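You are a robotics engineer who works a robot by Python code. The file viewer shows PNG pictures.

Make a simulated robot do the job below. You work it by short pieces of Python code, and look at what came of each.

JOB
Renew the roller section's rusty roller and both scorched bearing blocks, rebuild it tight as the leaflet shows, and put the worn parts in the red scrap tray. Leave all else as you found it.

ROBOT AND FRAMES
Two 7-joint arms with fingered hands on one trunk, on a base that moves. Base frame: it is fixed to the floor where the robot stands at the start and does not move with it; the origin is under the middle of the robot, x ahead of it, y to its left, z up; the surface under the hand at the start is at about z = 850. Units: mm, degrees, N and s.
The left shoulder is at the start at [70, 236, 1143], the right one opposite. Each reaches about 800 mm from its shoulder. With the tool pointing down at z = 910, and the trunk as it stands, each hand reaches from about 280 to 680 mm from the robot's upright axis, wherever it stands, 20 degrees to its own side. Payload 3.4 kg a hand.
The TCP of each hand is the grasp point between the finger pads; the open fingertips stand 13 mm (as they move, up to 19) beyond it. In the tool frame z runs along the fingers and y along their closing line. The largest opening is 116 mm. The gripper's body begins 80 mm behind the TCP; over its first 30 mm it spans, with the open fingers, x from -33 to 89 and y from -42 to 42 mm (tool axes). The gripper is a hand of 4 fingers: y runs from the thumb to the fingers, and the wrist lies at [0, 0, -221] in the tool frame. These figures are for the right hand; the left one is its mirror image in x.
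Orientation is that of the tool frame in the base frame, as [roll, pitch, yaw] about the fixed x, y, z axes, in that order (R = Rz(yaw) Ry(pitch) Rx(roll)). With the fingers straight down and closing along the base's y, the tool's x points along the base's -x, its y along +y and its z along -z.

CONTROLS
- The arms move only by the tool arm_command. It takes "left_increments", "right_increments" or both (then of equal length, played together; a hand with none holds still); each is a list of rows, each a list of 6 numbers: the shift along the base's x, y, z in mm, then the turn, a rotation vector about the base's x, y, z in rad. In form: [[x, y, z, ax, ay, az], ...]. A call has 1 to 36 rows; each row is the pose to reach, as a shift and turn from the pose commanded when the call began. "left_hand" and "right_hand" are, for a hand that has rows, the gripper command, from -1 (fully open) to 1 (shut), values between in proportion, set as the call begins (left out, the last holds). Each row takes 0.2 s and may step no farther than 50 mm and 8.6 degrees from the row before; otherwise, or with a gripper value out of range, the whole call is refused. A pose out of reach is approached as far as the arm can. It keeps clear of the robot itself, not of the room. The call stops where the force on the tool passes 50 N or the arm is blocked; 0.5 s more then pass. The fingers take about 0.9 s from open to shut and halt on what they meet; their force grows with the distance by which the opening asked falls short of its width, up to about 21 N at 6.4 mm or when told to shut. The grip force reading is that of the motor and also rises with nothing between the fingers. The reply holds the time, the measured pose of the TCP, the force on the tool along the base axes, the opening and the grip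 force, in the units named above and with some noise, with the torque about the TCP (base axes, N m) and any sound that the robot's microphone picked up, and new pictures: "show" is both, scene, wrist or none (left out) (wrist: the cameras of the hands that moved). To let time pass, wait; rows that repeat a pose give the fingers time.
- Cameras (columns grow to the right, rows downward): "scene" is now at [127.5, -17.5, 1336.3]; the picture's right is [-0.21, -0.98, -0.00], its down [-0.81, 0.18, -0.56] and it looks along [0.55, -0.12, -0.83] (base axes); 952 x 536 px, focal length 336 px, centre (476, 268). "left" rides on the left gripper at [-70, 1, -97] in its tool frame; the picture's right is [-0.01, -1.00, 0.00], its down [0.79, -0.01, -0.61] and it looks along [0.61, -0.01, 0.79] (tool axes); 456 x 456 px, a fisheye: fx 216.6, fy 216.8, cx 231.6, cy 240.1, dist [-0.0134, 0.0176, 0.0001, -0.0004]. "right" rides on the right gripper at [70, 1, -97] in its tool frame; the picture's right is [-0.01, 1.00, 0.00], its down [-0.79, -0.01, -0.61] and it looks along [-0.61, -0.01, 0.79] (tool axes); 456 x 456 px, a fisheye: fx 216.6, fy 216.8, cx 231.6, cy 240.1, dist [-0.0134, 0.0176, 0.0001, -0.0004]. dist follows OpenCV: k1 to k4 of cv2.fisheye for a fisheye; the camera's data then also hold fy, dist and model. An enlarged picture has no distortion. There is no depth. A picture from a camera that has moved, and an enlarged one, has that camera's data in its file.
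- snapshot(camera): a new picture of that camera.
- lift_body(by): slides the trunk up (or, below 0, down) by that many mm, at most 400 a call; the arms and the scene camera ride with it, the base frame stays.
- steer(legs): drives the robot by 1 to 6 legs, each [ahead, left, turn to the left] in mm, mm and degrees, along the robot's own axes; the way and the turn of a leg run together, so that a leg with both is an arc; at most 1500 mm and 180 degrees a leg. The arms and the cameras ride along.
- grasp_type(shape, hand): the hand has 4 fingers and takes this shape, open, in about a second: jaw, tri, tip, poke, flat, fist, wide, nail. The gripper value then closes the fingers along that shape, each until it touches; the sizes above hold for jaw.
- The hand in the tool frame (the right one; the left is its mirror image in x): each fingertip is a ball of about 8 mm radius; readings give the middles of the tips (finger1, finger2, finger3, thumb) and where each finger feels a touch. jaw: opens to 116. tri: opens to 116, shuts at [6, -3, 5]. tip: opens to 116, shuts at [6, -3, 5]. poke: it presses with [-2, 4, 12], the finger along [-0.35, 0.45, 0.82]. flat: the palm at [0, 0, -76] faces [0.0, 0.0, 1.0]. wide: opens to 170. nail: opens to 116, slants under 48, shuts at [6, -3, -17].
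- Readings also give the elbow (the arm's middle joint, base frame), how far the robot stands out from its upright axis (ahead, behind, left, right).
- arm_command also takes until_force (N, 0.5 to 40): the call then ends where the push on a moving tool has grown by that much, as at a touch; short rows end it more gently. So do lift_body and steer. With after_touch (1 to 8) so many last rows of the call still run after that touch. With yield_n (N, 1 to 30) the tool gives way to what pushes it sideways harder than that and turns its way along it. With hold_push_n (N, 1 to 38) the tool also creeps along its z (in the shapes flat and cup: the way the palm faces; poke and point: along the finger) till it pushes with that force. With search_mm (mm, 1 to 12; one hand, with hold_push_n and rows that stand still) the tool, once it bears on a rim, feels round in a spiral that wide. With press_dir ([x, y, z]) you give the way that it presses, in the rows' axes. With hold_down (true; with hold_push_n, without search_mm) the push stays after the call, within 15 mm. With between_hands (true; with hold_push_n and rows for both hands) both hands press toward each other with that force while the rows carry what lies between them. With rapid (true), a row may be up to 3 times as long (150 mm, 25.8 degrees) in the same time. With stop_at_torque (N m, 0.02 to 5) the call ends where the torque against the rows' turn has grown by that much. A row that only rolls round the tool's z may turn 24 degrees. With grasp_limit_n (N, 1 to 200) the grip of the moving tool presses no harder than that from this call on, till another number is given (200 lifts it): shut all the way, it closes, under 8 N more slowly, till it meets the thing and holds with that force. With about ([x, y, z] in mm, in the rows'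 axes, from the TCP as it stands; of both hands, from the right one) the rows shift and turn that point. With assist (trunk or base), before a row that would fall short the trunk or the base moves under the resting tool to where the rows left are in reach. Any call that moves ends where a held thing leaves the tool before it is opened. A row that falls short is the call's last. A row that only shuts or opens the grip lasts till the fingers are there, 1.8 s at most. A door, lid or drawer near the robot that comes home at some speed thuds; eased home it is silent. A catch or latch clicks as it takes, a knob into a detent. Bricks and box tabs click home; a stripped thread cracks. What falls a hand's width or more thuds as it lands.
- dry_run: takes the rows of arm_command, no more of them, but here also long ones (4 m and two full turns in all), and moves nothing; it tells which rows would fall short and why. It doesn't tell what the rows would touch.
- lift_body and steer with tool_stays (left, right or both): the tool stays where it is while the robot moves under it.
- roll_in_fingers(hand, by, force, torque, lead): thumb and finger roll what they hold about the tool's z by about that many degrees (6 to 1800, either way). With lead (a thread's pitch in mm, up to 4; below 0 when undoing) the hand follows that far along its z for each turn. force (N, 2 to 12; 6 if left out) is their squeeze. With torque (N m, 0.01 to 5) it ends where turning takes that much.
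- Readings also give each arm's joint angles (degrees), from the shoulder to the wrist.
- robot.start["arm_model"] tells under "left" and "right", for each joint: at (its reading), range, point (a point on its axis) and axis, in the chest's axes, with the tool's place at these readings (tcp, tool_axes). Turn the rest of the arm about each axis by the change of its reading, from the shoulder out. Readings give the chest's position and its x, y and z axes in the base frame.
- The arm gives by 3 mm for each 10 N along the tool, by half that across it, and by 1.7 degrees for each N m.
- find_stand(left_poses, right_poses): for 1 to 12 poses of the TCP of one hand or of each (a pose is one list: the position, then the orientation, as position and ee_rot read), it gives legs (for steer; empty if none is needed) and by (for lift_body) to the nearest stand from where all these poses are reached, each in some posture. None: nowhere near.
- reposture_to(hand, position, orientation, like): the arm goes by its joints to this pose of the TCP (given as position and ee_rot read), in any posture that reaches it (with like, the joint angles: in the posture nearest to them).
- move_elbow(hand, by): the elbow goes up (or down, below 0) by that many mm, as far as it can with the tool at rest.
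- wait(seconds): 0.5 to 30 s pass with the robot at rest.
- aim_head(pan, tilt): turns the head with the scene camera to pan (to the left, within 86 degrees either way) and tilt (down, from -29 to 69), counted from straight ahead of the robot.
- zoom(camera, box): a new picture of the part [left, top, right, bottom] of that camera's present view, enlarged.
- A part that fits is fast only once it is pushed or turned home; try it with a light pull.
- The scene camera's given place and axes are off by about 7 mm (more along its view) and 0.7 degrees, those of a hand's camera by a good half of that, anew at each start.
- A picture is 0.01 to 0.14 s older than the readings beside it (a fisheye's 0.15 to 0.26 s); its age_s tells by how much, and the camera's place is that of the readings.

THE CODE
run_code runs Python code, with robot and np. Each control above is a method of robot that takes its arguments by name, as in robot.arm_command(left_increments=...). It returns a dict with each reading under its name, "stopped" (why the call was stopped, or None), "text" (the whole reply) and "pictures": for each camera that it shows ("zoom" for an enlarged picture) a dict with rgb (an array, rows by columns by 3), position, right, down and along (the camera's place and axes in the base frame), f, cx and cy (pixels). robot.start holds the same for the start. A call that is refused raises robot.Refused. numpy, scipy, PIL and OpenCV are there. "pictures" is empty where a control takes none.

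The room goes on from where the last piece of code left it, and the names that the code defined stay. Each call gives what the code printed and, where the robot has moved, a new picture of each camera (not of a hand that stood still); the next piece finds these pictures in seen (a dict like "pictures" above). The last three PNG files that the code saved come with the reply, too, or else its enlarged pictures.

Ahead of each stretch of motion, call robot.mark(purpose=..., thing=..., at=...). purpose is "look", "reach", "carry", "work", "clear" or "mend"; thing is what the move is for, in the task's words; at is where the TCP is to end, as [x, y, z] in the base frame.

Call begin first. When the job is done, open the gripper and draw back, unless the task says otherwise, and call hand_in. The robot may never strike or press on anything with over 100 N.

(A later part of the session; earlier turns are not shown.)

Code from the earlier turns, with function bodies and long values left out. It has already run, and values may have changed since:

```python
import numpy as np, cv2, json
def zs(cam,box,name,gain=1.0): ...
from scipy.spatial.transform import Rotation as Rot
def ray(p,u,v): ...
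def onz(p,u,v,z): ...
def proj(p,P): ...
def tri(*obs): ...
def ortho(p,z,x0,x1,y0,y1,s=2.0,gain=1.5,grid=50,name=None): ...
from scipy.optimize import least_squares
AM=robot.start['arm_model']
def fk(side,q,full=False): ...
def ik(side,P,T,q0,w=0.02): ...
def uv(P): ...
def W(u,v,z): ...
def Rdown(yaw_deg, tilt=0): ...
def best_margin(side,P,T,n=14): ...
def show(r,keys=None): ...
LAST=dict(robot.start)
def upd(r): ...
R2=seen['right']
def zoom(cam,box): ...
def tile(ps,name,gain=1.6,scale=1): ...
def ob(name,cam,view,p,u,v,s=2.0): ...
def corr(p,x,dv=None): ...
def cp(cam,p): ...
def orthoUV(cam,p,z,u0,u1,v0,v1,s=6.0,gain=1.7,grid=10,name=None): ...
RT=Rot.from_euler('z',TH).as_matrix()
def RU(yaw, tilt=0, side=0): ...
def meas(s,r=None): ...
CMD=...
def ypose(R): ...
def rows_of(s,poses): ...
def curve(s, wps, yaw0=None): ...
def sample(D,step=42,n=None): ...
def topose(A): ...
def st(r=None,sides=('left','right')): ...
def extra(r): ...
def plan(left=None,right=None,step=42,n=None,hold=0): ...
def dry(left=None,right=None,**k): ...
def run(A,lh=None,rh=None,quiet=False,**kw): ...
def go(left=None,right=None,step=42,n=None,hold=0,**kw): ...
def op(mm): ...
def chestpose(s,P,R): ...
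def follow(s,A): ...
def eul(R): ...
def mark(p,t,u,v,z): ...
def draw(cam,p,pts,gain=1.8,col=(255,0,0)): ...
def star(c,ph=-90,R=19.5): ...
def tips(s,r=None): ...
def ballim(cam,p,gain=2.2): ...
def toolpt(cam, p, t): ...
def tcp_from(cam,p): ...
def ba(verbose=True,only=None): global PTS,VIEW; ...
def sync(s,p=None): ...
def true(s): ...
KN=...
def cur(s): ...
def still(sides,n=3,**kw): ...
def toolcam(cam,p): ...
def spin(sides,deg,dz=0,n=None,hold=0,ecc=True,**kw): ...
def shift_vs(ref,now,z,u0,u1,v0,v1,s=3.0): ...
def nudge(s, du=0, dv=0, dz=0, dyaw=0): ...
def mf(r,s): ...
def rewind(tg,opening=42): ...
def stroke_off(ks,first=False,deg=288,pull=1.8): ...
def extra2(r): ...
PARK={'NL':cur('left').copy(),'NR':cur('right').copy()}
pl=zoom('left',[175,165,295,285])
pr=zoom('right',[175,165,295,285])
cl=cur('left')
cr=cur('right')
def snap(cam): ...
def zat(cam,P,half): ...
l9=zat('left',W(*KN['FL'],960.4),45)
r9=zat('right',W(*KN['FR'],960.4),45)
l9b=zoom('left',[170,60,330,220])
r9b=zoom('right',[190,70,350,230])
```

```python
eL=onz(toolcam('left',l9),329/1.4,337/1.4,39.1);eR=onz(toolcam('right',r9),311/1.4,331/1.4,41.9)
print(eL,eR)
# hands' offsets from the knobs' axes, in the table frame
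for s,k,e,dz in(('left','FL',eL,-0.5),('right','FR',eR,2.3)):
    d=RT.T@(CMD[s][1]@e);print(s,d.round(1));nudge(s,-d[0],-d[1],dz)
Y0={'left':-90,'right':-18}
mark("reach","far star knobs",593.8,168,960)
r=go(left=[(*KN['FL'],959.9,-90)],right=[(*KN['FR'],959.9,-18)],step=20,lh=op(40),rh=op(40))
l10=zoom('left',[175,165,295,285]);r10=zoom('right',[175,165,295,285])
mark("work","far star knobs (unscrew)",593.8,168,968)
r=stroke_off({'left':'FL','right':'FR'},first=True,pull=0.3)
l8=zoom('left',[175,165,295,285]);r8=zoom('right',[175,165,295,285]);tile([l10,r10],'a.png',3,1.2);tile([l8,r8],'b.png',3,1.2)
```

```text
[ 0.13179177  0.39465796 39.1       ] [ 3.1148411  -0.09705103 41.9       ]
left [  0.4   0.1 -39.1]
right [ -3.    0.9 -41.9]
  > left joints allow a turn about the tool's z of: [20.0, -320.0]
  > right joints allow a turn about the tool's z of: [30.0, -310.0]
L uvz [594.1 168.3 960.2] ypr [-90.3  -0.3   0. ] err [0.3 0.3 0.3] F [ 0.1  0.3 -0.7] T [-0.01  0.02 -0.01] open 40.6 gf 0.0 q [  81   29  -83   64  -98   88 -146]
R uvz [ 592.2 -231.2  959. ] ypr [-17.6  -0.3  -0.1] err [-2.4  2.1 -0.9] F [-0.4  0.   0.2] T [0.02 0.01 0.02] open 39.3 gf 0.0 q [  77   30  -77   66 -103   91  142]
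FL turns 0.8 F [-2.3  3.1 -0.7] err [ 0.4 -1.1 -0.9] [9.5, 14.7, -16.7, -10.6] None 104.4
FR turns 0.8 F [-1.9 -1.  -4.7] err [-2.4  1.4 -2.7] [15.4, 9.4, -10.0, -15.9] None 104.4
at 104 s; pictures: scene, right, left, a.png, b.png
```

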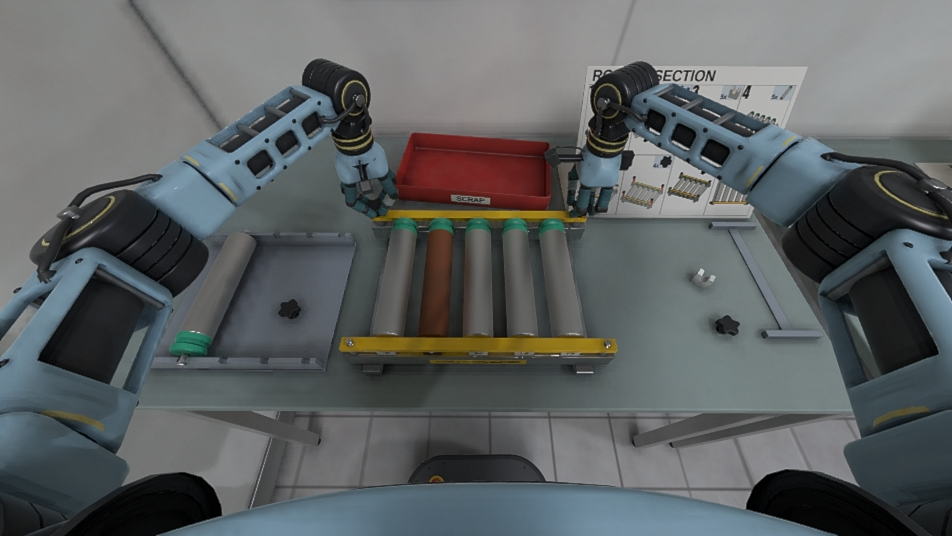

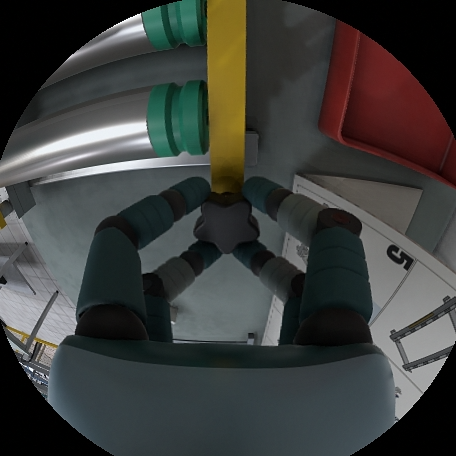

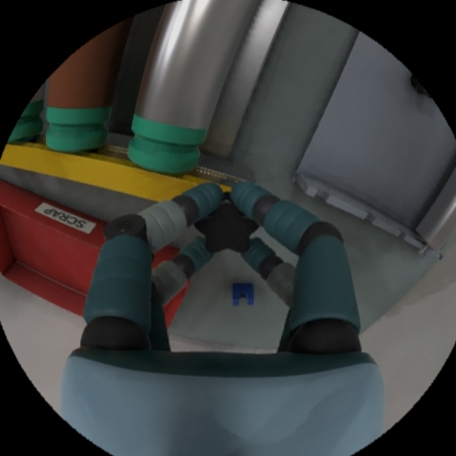

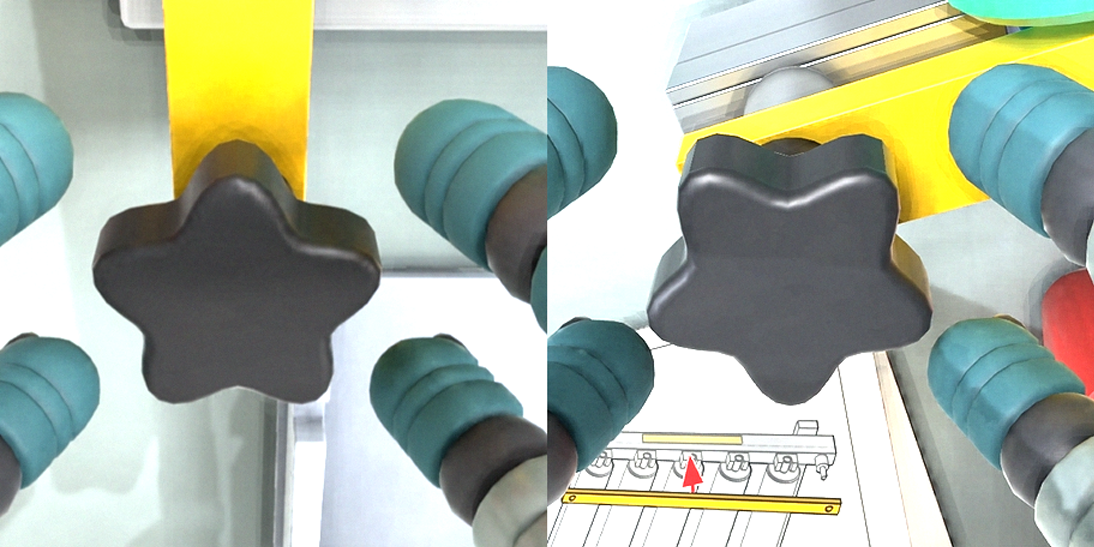

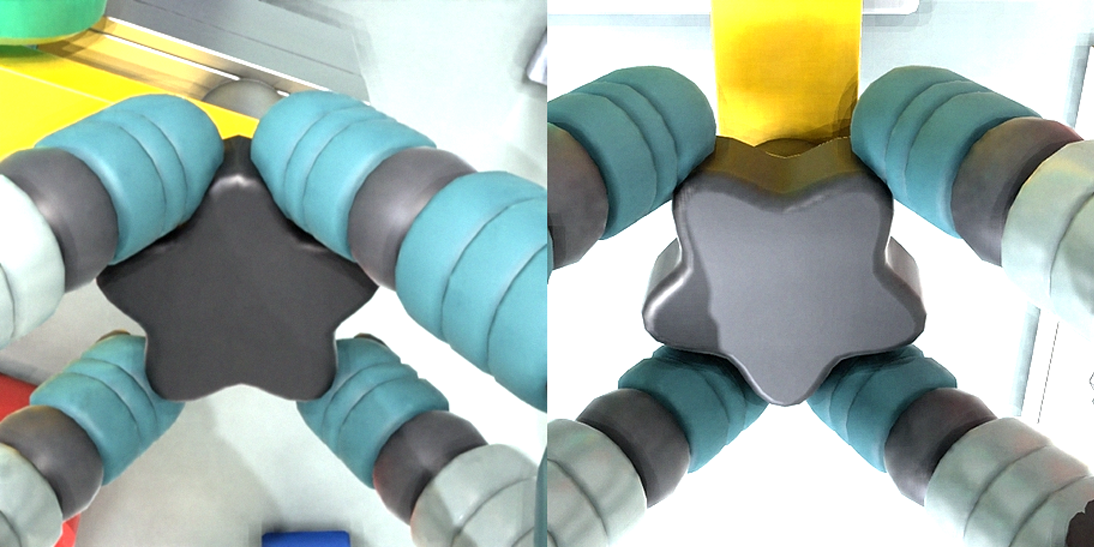

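```python
for i in range(5):
    r=stroke_off({'left':'FL','right':'FR'},pull=0.3 if i<3 else 1.8)
    if r['stopped'] or (i>=3 and max(mf(r,s)[2] for s in('left','right'))>-1.2): break
    if min(min(abs(t[1]) for t in r[s+'_fingertips']) for s in('left','right'))<4: print('uneven');break
l8=zoom('left',[175,165,295,285]);r8=zoom('right',[175,165,295,285]);tile([l8,r8],'b.png',3,1.2)
```

```text
FL turns 1.6 F [-4.8  1.3 -2.5] err [-1.6  0.8 -0.3] [9.7, 16.5, -17.3, -8.9] None 114.5
FR turns 1.6 F [-1.   1.6 -0.6] err [-3.9  1.4 -2.3] [15.8, 9.1, -10.7, -14.7] None 114.5
FL turns 2.4 F [ 0.2  2.5 -0.9] err [ 0.1  1.6 -1.3] [11.0, 15.2, -16.4, -8.8] None 125.6
FR turns 2.4 F [-3.4  0.1 -0.1] err [-4.6  2.1 -0.8] [16.1, 7.6, -12.2, -14.3] None 125.6
FL turns 3.2 F [-2.1 -0.4 -3.4] err [-1.4  0.  -1. ] [9.8, 15.8, -17.9, -7.8] None 136.8
FR turns 3.2 F [-8.9  1.4  0.2] err [-4.9  1.6 -1.9] [12.9, 9.4, -9.8, -11.5] None 136.8
FL turns 4.0 F [-4.1  0.2 -4.1] err [-1.1 -0.3 -1.7] [8.5, 16.4, -15.0, -9.9] None 148.3
FR turns 4.0 F [-2.4  0.8 -2.8] err [-3.6  1.8 -1.8] [15.9, 6.0, -12.5, -14.5] None 148.3
FL turns 4.8 F [ 0.1 -0.1 -0.2] err [-0.7  1.   1.6] [7.9, 7.8, -8.9, -7.1] None 160.7
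FR turns 4.8 F [-0.  -0.1 -0.3] err [-3.1  2.3 -2. ] [16.9, 6.7, -12.0, -12.7] None 160.7
at 161 s; pictures: scene, right, left, b.png
```

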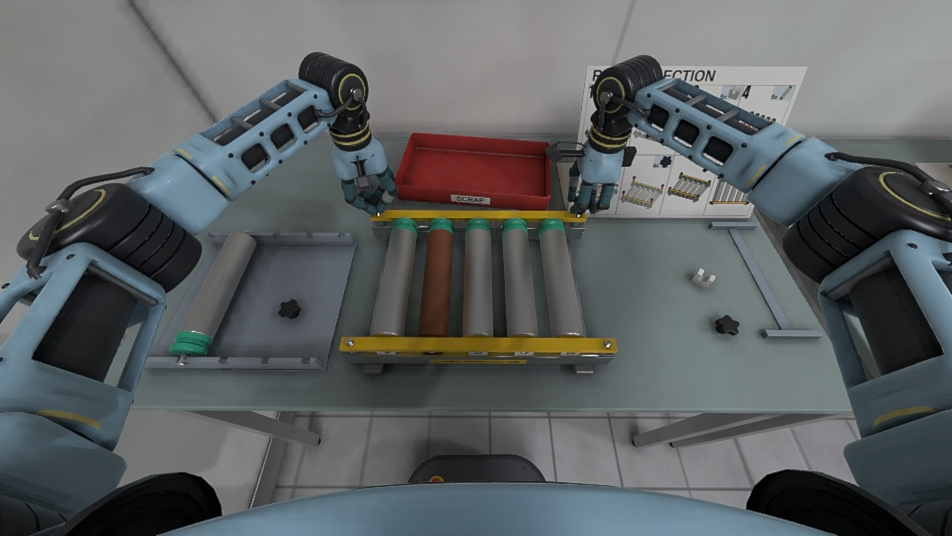

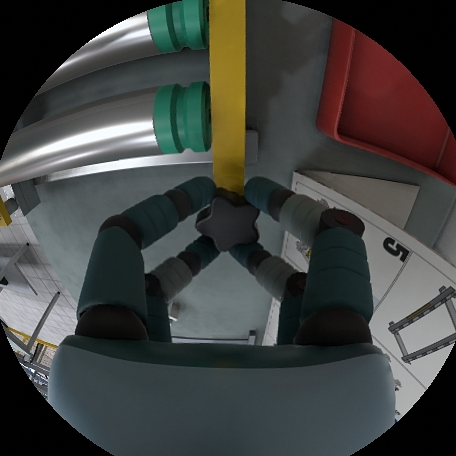

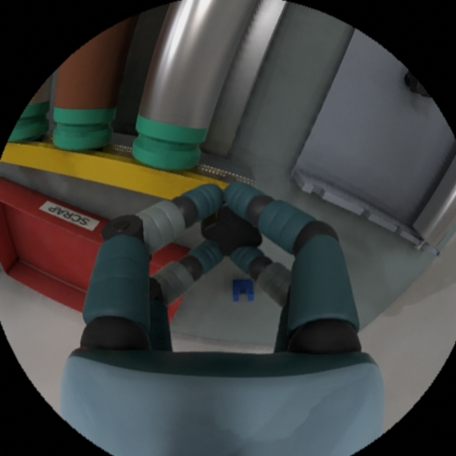

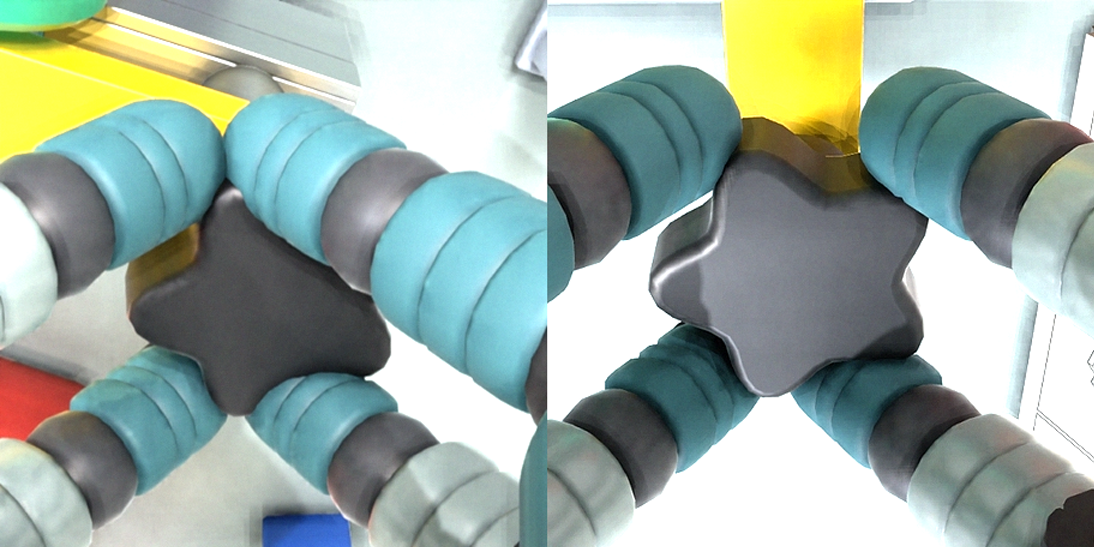

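```python
print(LAST['left_touch'],LAST['left_fingertips'],LAST['left_grasp_force'],LAST['left_opening'])
print(LAST['right_touch'],LAST['right_fingertips'],LAST['right_grasp_force'])
a=zat('scene',W(594,168,960),45);b=zat('scene',W(594,-232,960),45)
tile([a['rgb'][:,250:700],b['rgb'][:,250:700]],'a.png',2.2,1.4)
l8=zoom('left',[190,185,275,270]);tile([l8],'b.png',4,1.6)
```

```text
[[-14.5, 4.5, 3.1], [15.1, 4.1, 3.3], [16.0, -7.0, 2.0], [-16.8, -5.0, 3.3]] [[-19.5, 7.9, 3.2], [18.8, 7.8, 2.1], [18.8, -8.9, 3.0], [-18.5, -7.1, 3.8]] 13.3 5.4
[[13.5, 15.5, 4.5], [-14.5, 7.9, 0.9], [-15.7, -6.6, 3.3], [16.0, -7.5, 4.2]] [[18.5, 16.9, 4.5], [-19.4, 6.7, 4.6], [-19.0, -12.0, 3.9], [19.1, -12.7, 3.1]] 8.7
at 161 s; pictures: a.png, b.png
```

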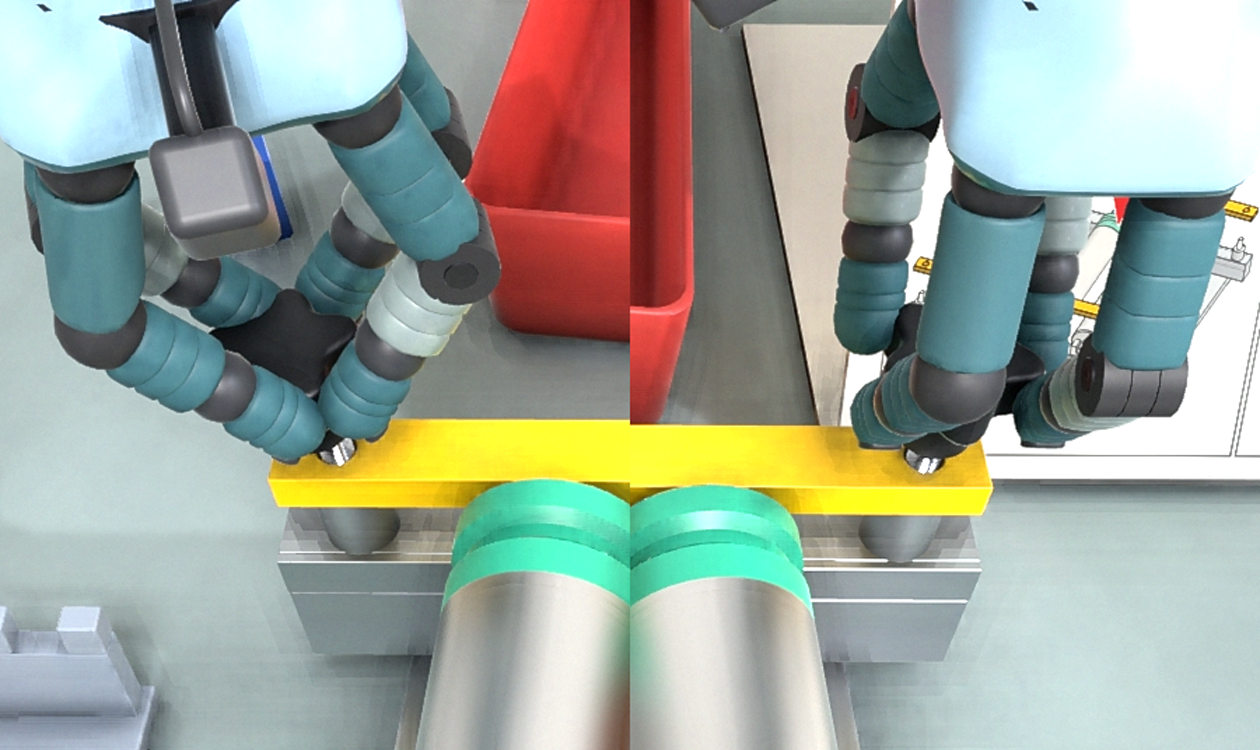

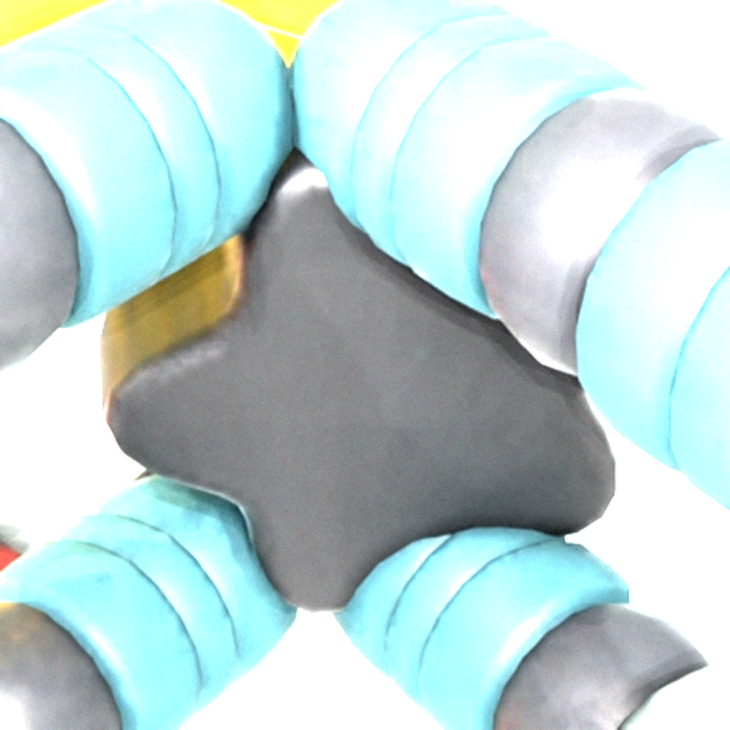

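```python
nudge('right',-2.8,1.6,-1.0)
mark("carry","far star knobs",495,320,905)
cl=cur('left');cr=cur('right');print(cl,cr)
r=go(left=[(*cl[:2],cl[2]+14,cl[3])],right=[(*cr[:2],cr[2]+14,cr[3])],step=7,until_force=6,quiet=True)
if not r['stopped']:
    r=go(left=[(cl[0]-10,cl[1]+20,995,cl[3]-5),(500,305,955,170),(495,310,900,162)],right=[(cr[0]-8,cr[1]-25,995,cr[3]-10),(560,-410,950,190),(560,-420,898,180)])
    a=zat('scene',W(495,310,890),45);b=zat('scene',W(560,-420,890),45)
    tile([a['rgb'][:,250:700],b['rgb'][:,250:700]],'a.png',2.2,1.4)
    l8=zoom('left',[175,165,295,285]);r8=zoom('right',[175,165,295,285]);tile([l8,r8],'b.png',3,1.2)
```

```text
[593.8 168.  968.9 198.   -0.   -0. ] [ 591.8 -231.7  967.9  270.    -0.    -0. ]
  > left_touch: [[-15.3, 4.0, 3.1], [16.8, 2.8, 2.9], [16.2, -9.1, 2.7], [-15.8, -3.5, 2.8]]
  > right_touch: [[13.6, 15.1, 4.2], [-15.1, 8.3, 1.1], [-15.7, -6.5, 3.9], [16.9, -7.4, 3.8]]
  > left joints allow a turn about the tool's z of: [270.0, -70.0]
  > right joints allow a turn about the tool's z of: [250.0, -90.0]
L uvz [496.2 310.  900.6] ypr [ 1.618e+02 -3.000e-01  1.000e-01] err [ 1.2 -0.   0.6] F [-0.   0.3  0. ] T [0.02 0.01 0.02] open 5.6 gf 12.8 q [  62   61  -73   91 -103   83  101]
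R uvz [ 559.2 -420.7  899.5] ypr [-179.7    0.3    0. ] err [-0.8 -0.7  1.5] F [ 0.1 -0.4 -0.4] T [ 0.03  0.   -0.01] open 12.7 gf 9.5 q [ 72  52 -81  66 -98  80 -76]
at 166 s; pictures: scene, right, left, a.png, b.png
```

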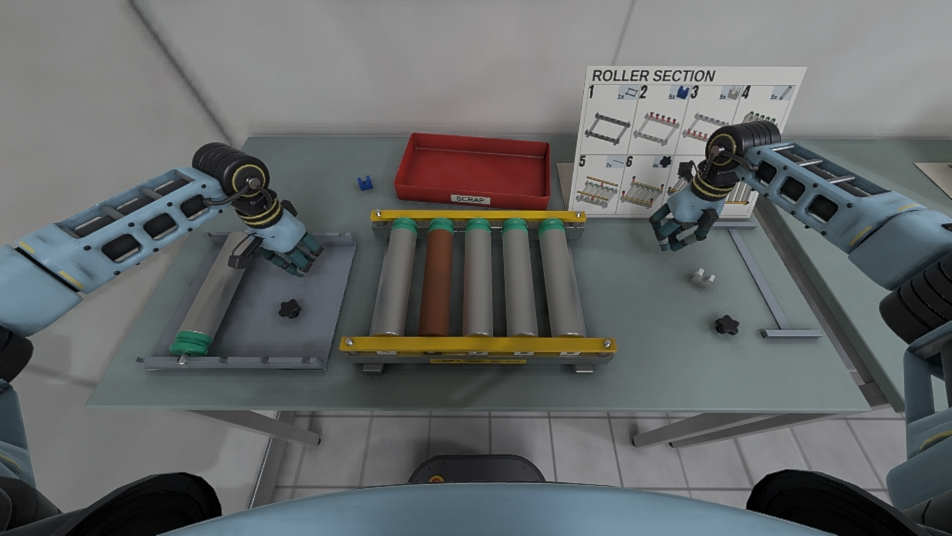

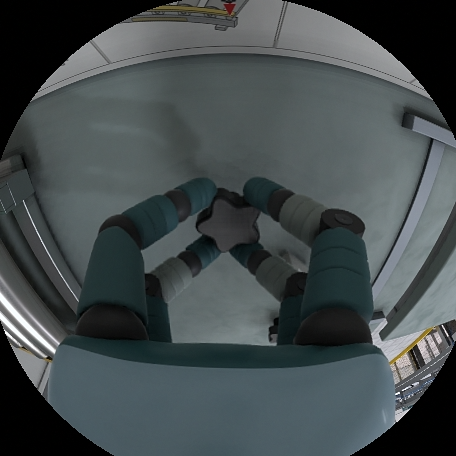

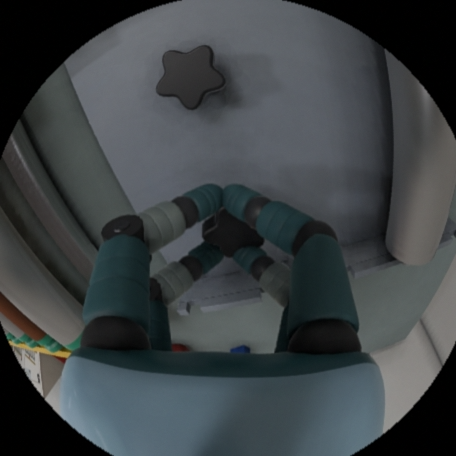

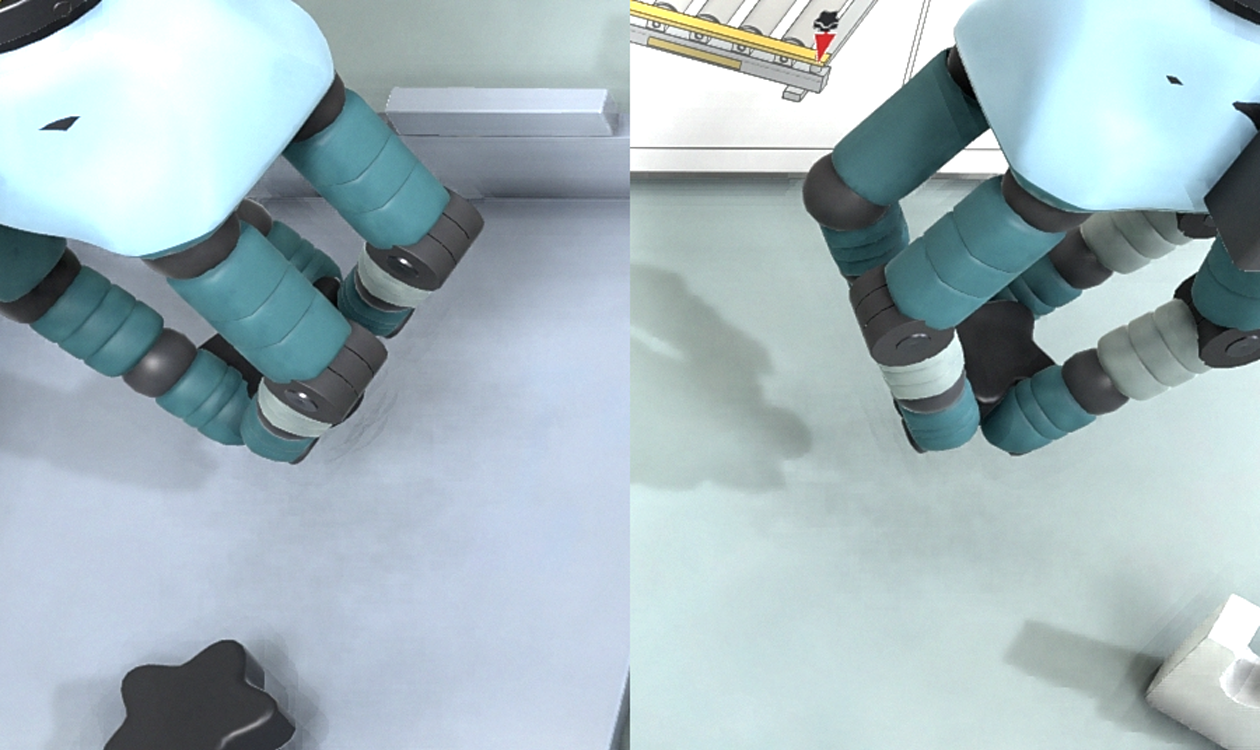

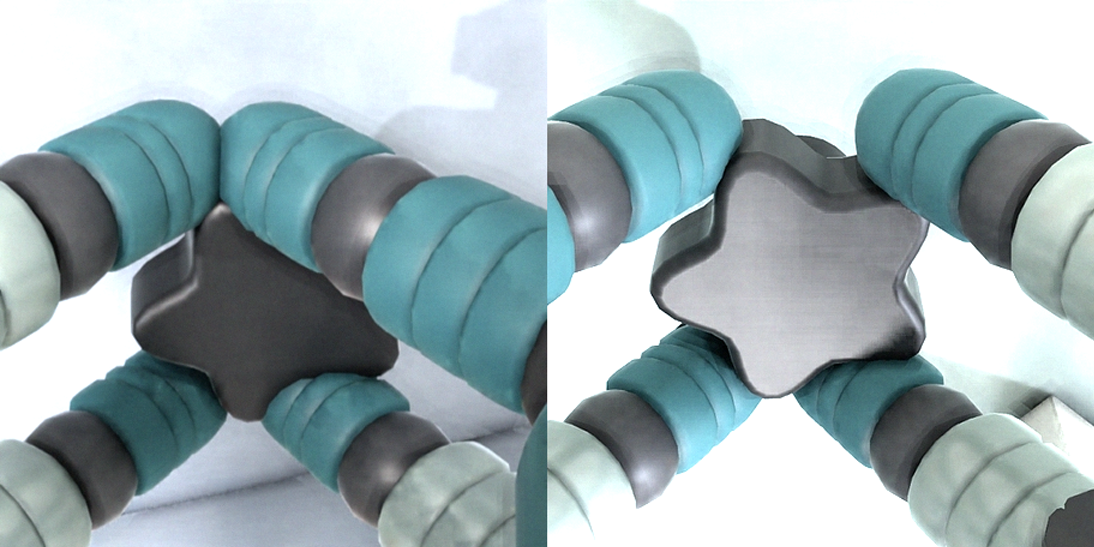

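```python
def fitstar(cam,p,pts,sc=1.2):
    # pts: (angle index k in 36 deg steps clockwise in the picture from a lobe, u, v); even=lobe, odd=valley
    q=toolcam(cam,p)
    def model(x):
        R=Rot.from_rotvec([x[3],x[4],0]).as_matrix()
        return np.array([x[:3]+R@(np.array([np.cos(x[5]+np.radians(36*k)),np.sin(x[5]+np.radians(36*k)),0])*(18.6 if k%2==0 else 12.6)) for k,_,_ in pts])
    best=None
    for ph in np.radians(np.arange(0,360,45)):
        s=least_squares(lambda x:np.r_[(proj(q,model(x))-np.array([[a/sc,b/sc] for _,a,b in pts])).ravel()/2,x[3:5]/0.5,(x[2]+1)/3],[0,0,-1,0,0,ph])
        if best is None or s.cost<best.cost: best=s
    x=best.x;print('cost',round(best.cost,1),'pos',x[:3].round(1),'tilt about x,y',np.degrees(x[3:5]).round(1),'phase',round(np.degrees(x[5])%72,1));return x
xL=fitstar('left',l8,[(0,136,330),(1,197,287),(2,215,212),(6,397,362),(8,245,421),(9,213,375)])
xR=fitstar('right',r8,[(0,657-547,293),(1,721-547,240),(2,742-547,160),(3,825-547,205),(4,922-547,218),(5,897-547,282),(6,915-547,350),(7,832-547,360),(8,765-547,397),(9,728-547,343)])
```

```text
cost 15.1 pos [ 0.5 -6.  -2.5] tilt about x,y [-4.8 -3.6] phase 11.5
cost 17.7 pos [-1.1  1.5  1.1] tilt about x,y [-0.4 -0.7] phase 52.1
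at 166 s; pictures: none, as the robot has not moved
```

```python
mark("carry","far star knobs",495,310,878)
nudge('left',0.8,0,0.4);nudge('right',-0.5,-0.4,1.0)
r=go(left=[(495,310,877.5,162)],right=[(560,-420,873.3,180)],step=5,hold=2,until_force=5)
```

```text
STOPPED: stopped in row 9 (left hand): the force on the tool changed by as much as was asked; the commanded pose now lies on the row's line, as far along as the tool got
  > left_mean force: [-0.48, -0.57, 4.04]
  > left_touch: [[-14.7, 4.1, 3.0], [17.7, 2.8, 2.5], [17.0, -7.3, 3.7], [-16.1, -2.5, 3.3]]
  > right_mean force: [0.52, -0.84, 1.58]
  > right_touch: [[14.0, 14.9, 3.7], [-15.1, 8.8, 1.3], [-15.5, -6.2, 3.9], [16.7, -7.5, 3.8]]
  > left joints allow a turn about the tool's z of: [270.0, -70.0]
  > right joints allow a turn about the tool's z of: [250.0, -90.0]
  > stopped in row 9 (left hand): the force on the tool changed by as much as was asked; the commanded pose now lies on the row's line, as far along as the tool got
L uvz [494.1 308.2 880.1] ypr [161.8   0.2   0.3] err [0. 0. 0.] F [0.3 0.  1.5] T [ 0.03 -0.03  0.  ] open 6.2 gf 13.5 q [  60   60  -74   90 -105   80  101]
R uvz [ 560.2 -420.4  874.9] ypr [-179.7    0.3    0. ] err [0. 0. 0.] F [-0.3 -0.  -0.2] T [-0.02  0.02  0.01] open 12.7 gf 9.3 q [ 69  50 -82  64 -98  77 -77]
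at 169 s; pictures: scene, right, left
```

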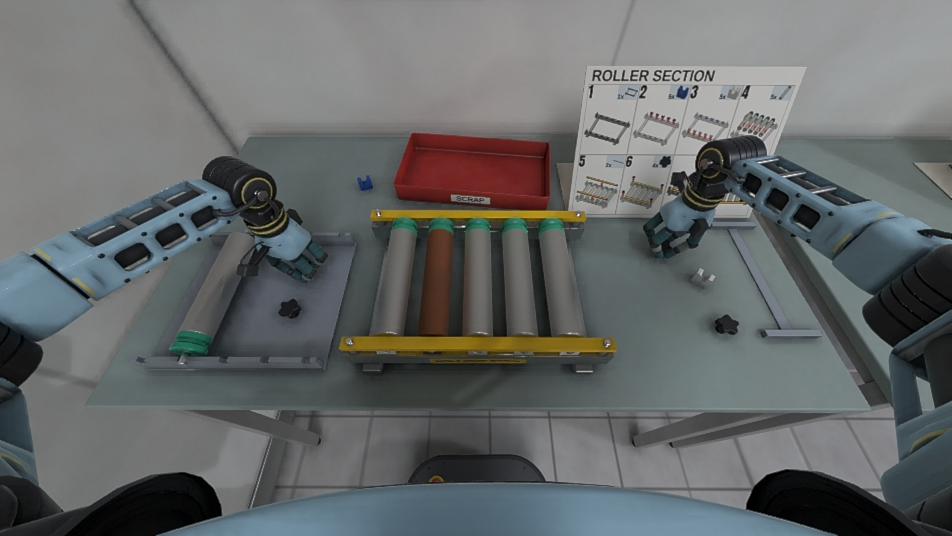

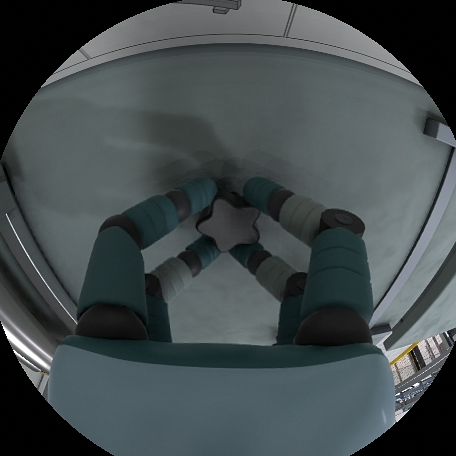

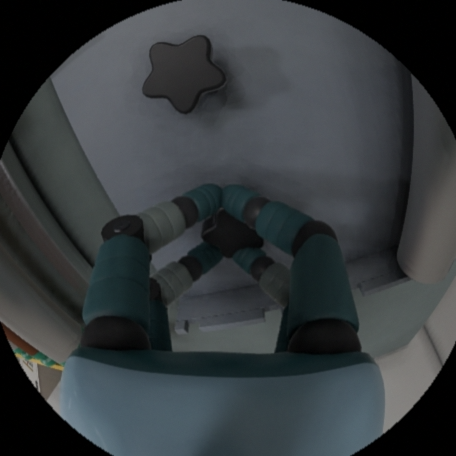

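```python
Sx=snap('scene')
a=zat('scene',W(450,-480,851),130)
orthoUV('scene',Sx,851,230,720,-860,-200,s=1.7,grid=50,name='a.png')
sFL=zat('scene',W(594,168,935),45);sFR=zat('scene',W(594,-232,935),45);sNL=zat('scene',W(322,169,935),45);sNR=zat('scene',W(320,-232,935),45)
tile([orthoUV('scene',p,934.5,c[0]-25,c[0]+25,c[1]-25,c[1]+25,s=6.5,grid=5,gain=1.6) for p,c in((sFL,(594,168)),(sFR,(594,-232)),(sNL,(322,169)),(sNR,(320,-232)))],'b.png',1)
# finger outline in the tool's y-z plane (camera-side fingers), from an earlier picture of the right hand
def fing(cam,p,x):
    q=toolcam(cam,p);s=4
    ZZ,YY=np.meshgrid(-80+np.arange(100*s)/s,-80+np.arange(160*s)/s,indexing='ij')
    m=proj(q,np.stack([np.full_like(YY,x),YY,ZZ],-1)).astype(np.float32)
    im=np.clip(cv2.remap(p['rgb'],m[...,0],m[...,1],cv2.INTER_CUBIC)*2.0,0,255).astype(np.uint8)
    for k in range(0,161,20): cv2.line(im,(k*s,0),(k*s,400),(255,255,0),1);cv2.putText(im,str(k-80),(k*s+2,10),0,0.35,(255,0,255),1)
    for k in range(0,101,20): cv2.line(im,(0,k*s),(640,k*s),(255,255,0),1);cv2.putText(im,str(k-80),(0,k*s-2),0,0.35,(255,0,255),1)
    return im
tile([fing('right',seen['right'],19),fing('right',R2,19)],'c.png',1)
```

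```text
at 169 s; pictures: a.png, b.png, c.png
```

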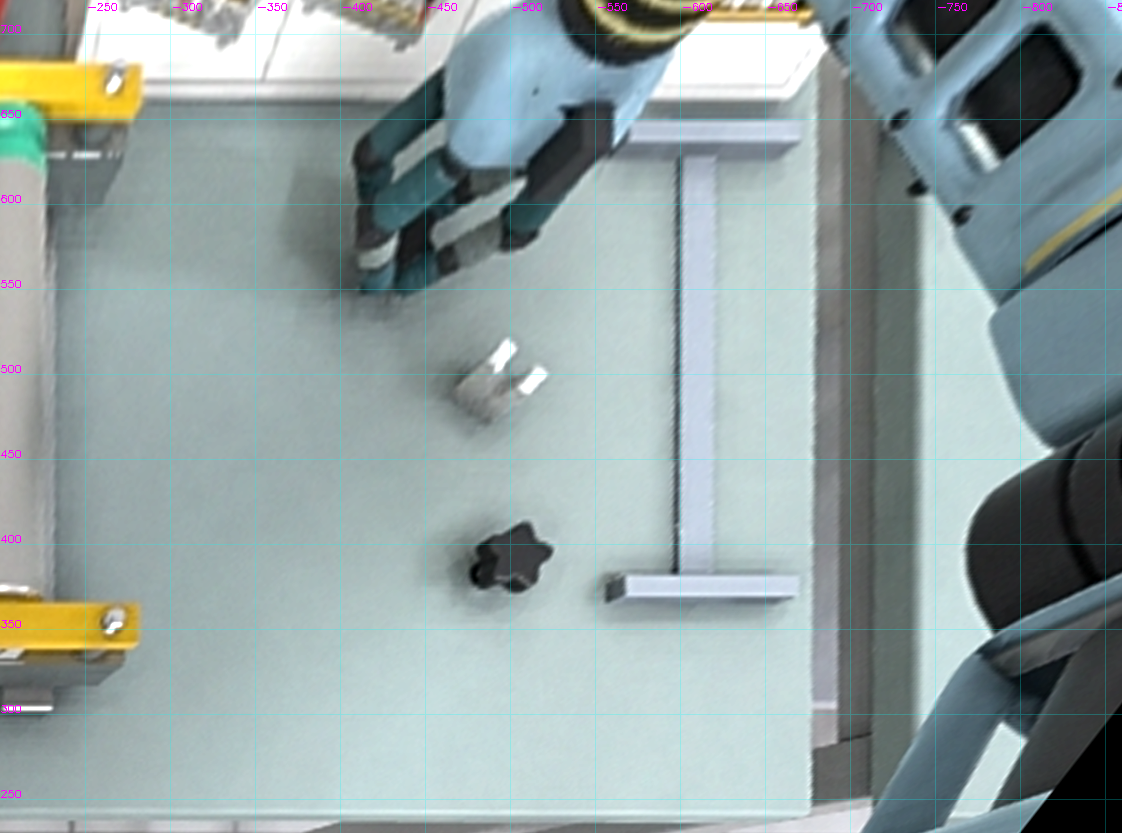

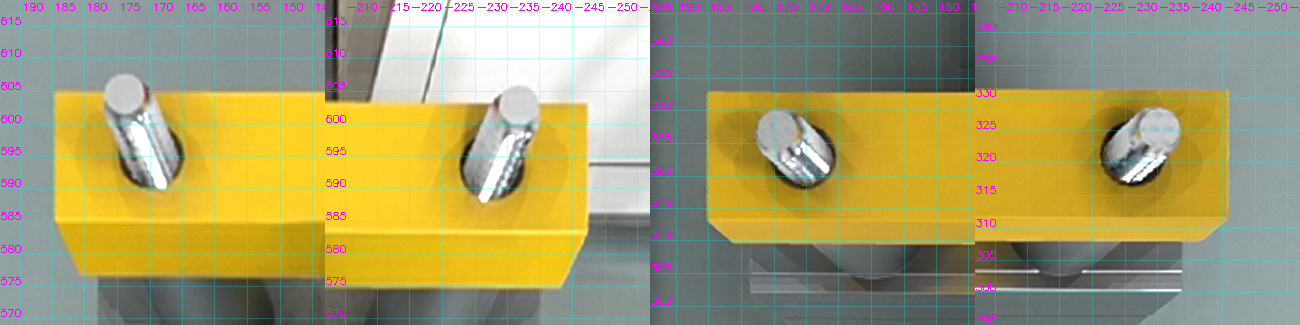

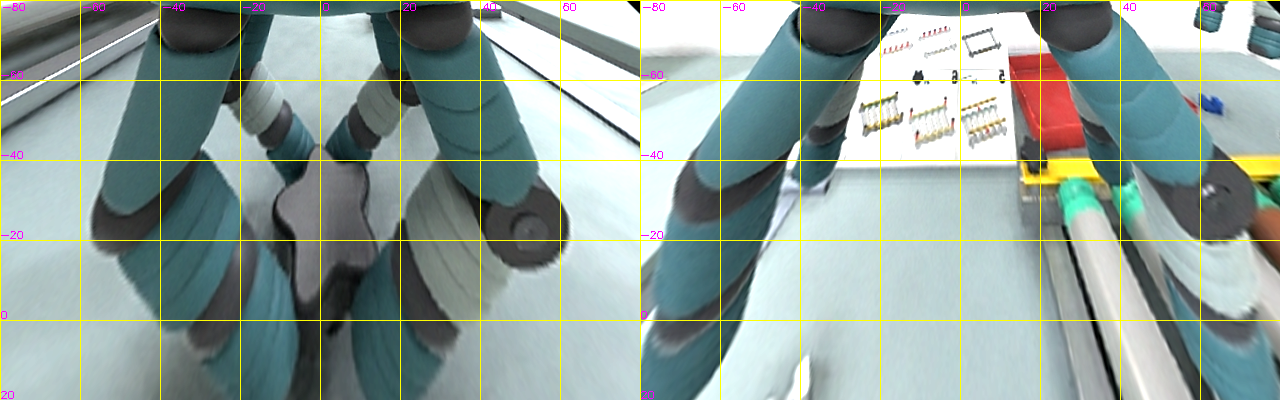

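```python
def pose6(u,v,z,yaw,tilt=0): return [float(x) for x in W(u,v,z)]+eul(RU(yaw,tilt))
def fs(L=None,R=None):
    k={}
    if L: k['left_poses']=[pose6(*p) for p in L]
    if R: k['right_poses']=[pose6(*p) for p in R]
    r=robot.find_stand(**k);print(r['text']);return r
fs([(322,161,935,90),(594,161,935,90),(268,-300,864,90),(320,-300,864,90)],[(320,-224,935,90),(593,-224,935,90),(268,-685,864,90),(320,-685,864,90)])
fs([(322,161,935,90),(594,161,935,90),(322,161,975,90)],[(320,-224,935,90),(593,-224,935,90),(320,-224,975,90)])
fs([(268,-300,864,90),(320,-300,864,90),(320,-300,975,90)],[(268,-685,864,90),(320,-685,864,90),(320,-685,975,90)])
a=zat('scene',W(450,-32,915),100)
orthoUV('scene',a,912,330,590,-240,180,s=3,grid=20,name='a.png')
b=zat('scene',W(315,-32,915),85)
orthoUV('scene',b,912,280,350,-240,180,s=3,grid=10,name='b.png');
```

```text
legs: [[150.0, -225.0, 0.0]]
by: 100.0
legs: [[75.0, -150.0, 0.0]]
by: -200.0
legs: [[0.0, -150.0, 0.0]]
by: 0.0
at 169 s; pictures: scene, a.png, b.png
```

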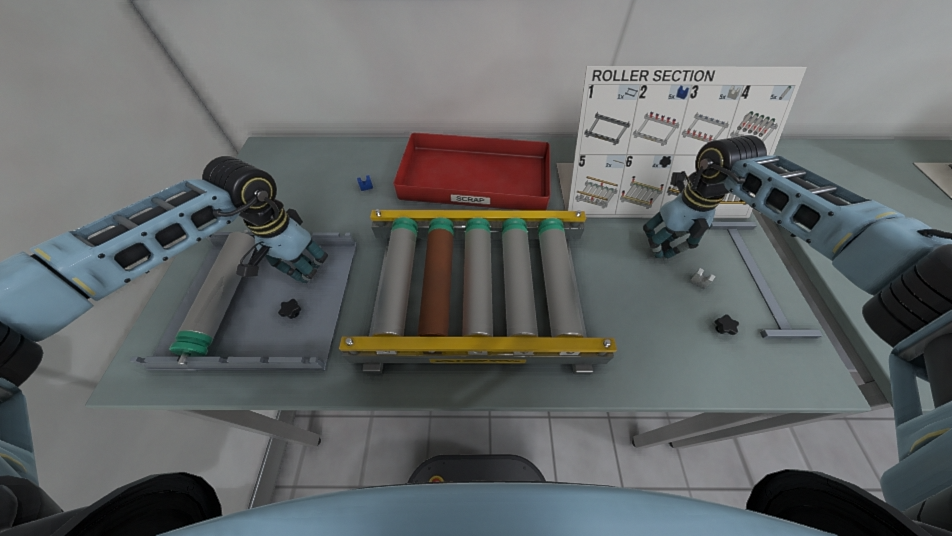

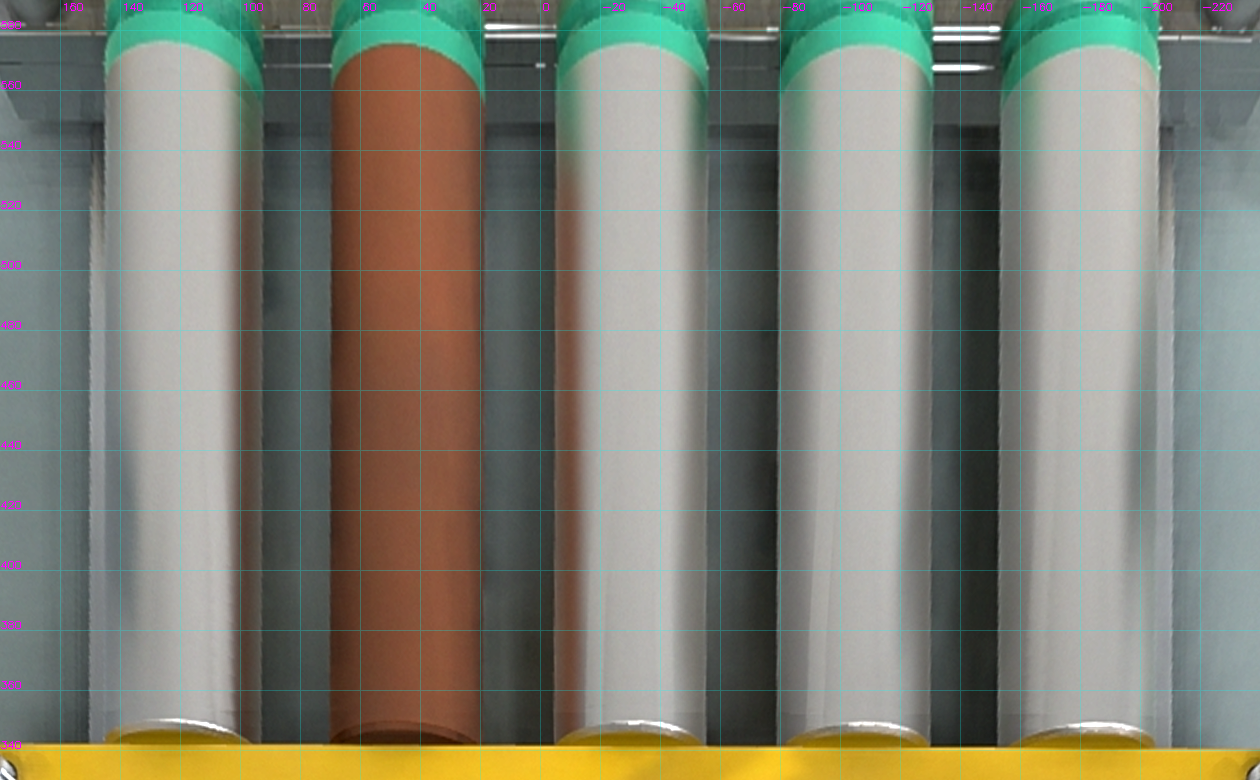

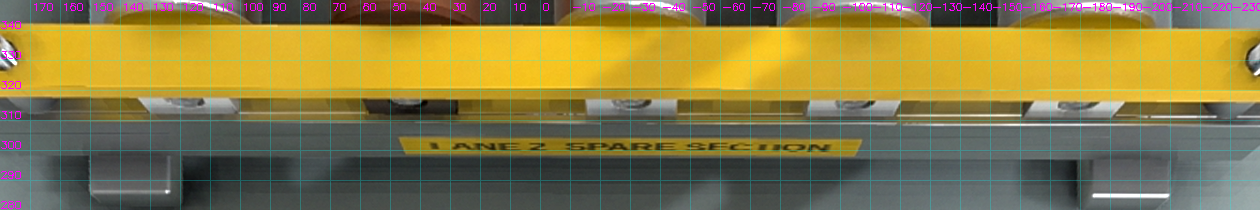

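```python
def margin_at(s,bu,bv,u,v,z,yaw,tilt=0,cz=1238,q0=None):
    P=np.array([u-bu,v-bv,z-cz]);lo,hi=np.array(AM[s]['range']).T
    q0=np.array(q0 if q0 is not None else [75,45,-85,100,-100,85,0.])
    q0[6]=(yaw-30) if s=='left' else (150-yaw)
    q,e=ik(s,P,Rdown(yaw,tilt),q0,0.01);_,_,pts=fk(s,q,True)
    return q.round().astype(int).tolist(),round(float(e),1),'elbow',pts[3].round().tolist(),'d',round(float(np.linalg.norm(pts[5]-pts[1])))
for bu,bv in[(35,-222)]:
    for s,ps in(('left',[(594,180,936),(322,180,936),(322,180,980),(430,-301,864),(310,-301,864),(310,-301,980)]),('right',[(593,-243,936),(320,-243,936),(430,-723,864),(310,-723,864),(310,-723,980)])):
        for p in ps: print(s,p,margin_at(s,bu,bv,*p,90))
print(uv(LAST['chest position']),LAST['robot x, y, heading'])
```

```text
left (594, 180, 936) ([76, 51, -83, 62, -96, 83, 11], 0.0, 'elbow', [258.0, 431.0, -42.0], 'd', 525)
left (322, 180, 936) ([71, 107, -91, 132, -99, 72, 27], 0.0, 'elbow', [18.0, 507.0, 16.0], 'd', 286)
left (322, 180, 980) ([77, 110, -87, 135, -93, 80, 25], 0.0, 'elbow', [5.0, 505.0, 16.0], 'd', 277)
left (430, -301, 864) ([68, 1, -93, 80, -111, 83, 81], 0.0, 'elbow', [320.0, 213.0, -105.0], 'd', 480)
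left (310, -301, 864) ([62, 3, -96, 102, -119, 89, 101], 0.0, 'elbow', [308.0, 223.0, -132.0], 'd', 408)
left (310, -301, 980) ([77, 2, -88, 110, -102, 96, 107], 0.0, 'elbow', [334.0, 219.0, -61.0], 'd', 380)
right (593, -243, 936) ([79, 5, -86, 53, -101, 85, 49], 0.0, 'elbow', [337.0, -229.0, -51.0], 'd', 541)
right (320, -243, 936) ([70, 25, -91, 126, -110, 93, 100], 0.0, 'elbow', [312.0, -325.0, -87.0], 'd', 316)
right (430, -723, 864) ([66, 84, -91, 90, -93, 65, 7], 0.0, 'elbow', [119.0, -504.0, -23.0], 'd', 449)
right (310, -723, 864) ([66, 106, -100, 112, -97, 57, 7], 0.0, 'elbow', [21.0, -506.0, 16.0], 'd', 371)
right (310, -723, 980) ([78, 116, -89, 120, -90, 79, 4], 0.0, 'elbow', [-24.0, -493.0, 21.0], 'd', 340)
[   8.9  -31.3 1234.9] [-8.9, -29.8, -23.7]
at 169 s; pictures: none, as the robot has not moved
```

```python
PARK['FL']=cur('left').copy();PARK['FR']=cur('right').copy()
mark("clear","far star knobs",495,310,925)
r=still(['left','right'],2,lh=op(46),rh=op(46),quiet=True)
mark("reach","far yellow bar",594,180,985)
cl=cur('left');cr=cur('right')
r=go(left=[(*cl[:2],925,cl[3]),(569,369,985,90)],right=[(*cr[:2],922,cr[3]),(556,-345,985,160),(568,-54,985,90)],quiet=True)
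def drive(du,dv,**kw):
    x0=np.array(LAST['robot x, y, heading'])
    r=upd(robot.steer(legs=[[float(du),float(dv),0.0]],**kw));x1=np.array(r['robot x, y, heading'])
    dth=np.radians(x1[2]-x0[2]);Rz=Rot.from_euler('z',dth).as_matrix()
    for s in CMD:
        CMD[s]=[Rz@(CMD[s][0]-np.r_[x0[:2],0])+np.r_[x1[:2],0],Rz@CMD[s][1]]
    print('base',uv(np.r_[x1[:2],0]),x1[2],r['stopped']);extra(r);st(r);return r
r=drive(25,-190)
print(true('left'),true('right'))
```

```text
base [  30.7 -226.     0. ] -23.5 None
  > left_touch: [-, -, [13.0, -28.8, 1.7], [-14.6, -32.3, 0.0]]
L uvz [594.5 177.2 984.3] ypr [89.9 -0.  -0.2] err [-0.1  1.4 -0.7] F [-0.7 -0.2  0.7] T [ 0.04 -0.01  0.  ] open 45.7 gf 0.8 q [  76   52  -71   65 -101   93   12]
R uvz [ 593.6 -244.9  984.9] ypr [89.9  0.   0.2] err [-1.4  2.2 -0.1] F [0.7 0.4 0. ] T [-0.02 -0.01  0.02] open 45.6 gf 0.1 q [  80    6  -78   58 -104   94   50]
(array([595.3, 177.8, 983.9]), array([ 8.994e+01,  1.000e-02, -1.500e-01])) (array([ 593.6, -245.9,  985.1]), array([89.8 ,  0.12,  0.11]))
at 178 s; pictures: scene, right, left
```

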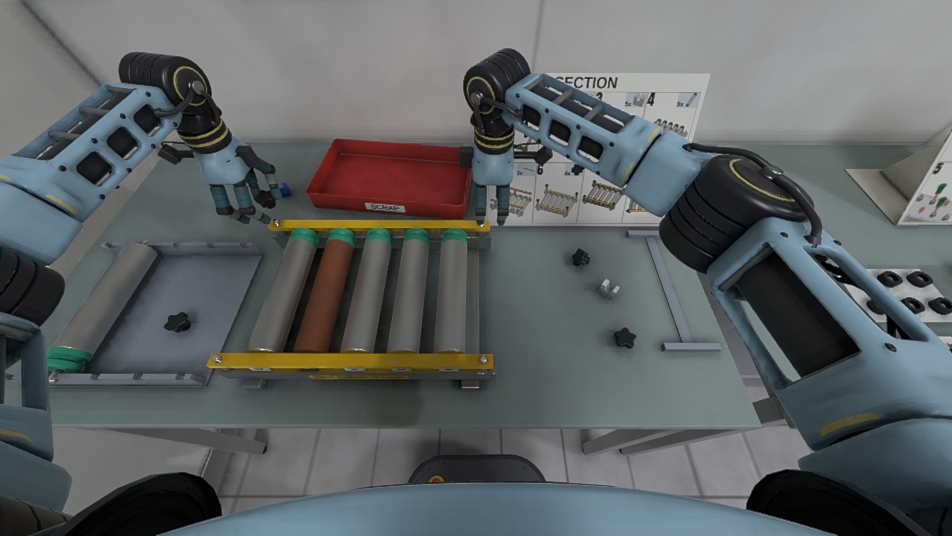

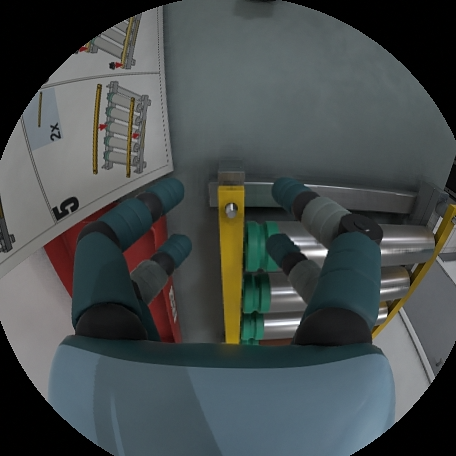

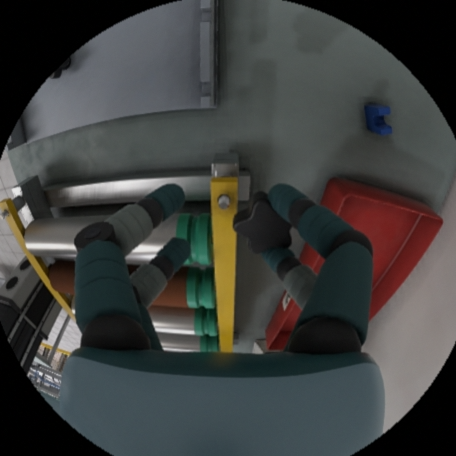

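```python
k0=zoom('left',[195,160,315,280]);k1=zat('scene',W(620,178,975),45)
studL=zoom('left',[185,160,265,240]);studR=zoom('right',[190,165,270,245])
tile([k0,k1['rgb'][40:496,200:750]],'a.png',2.6,1.3)
tile([studL,studR],'b.png',1.8,1.4)
```

```text
at 178 s; pictures: a.png, b.png
```

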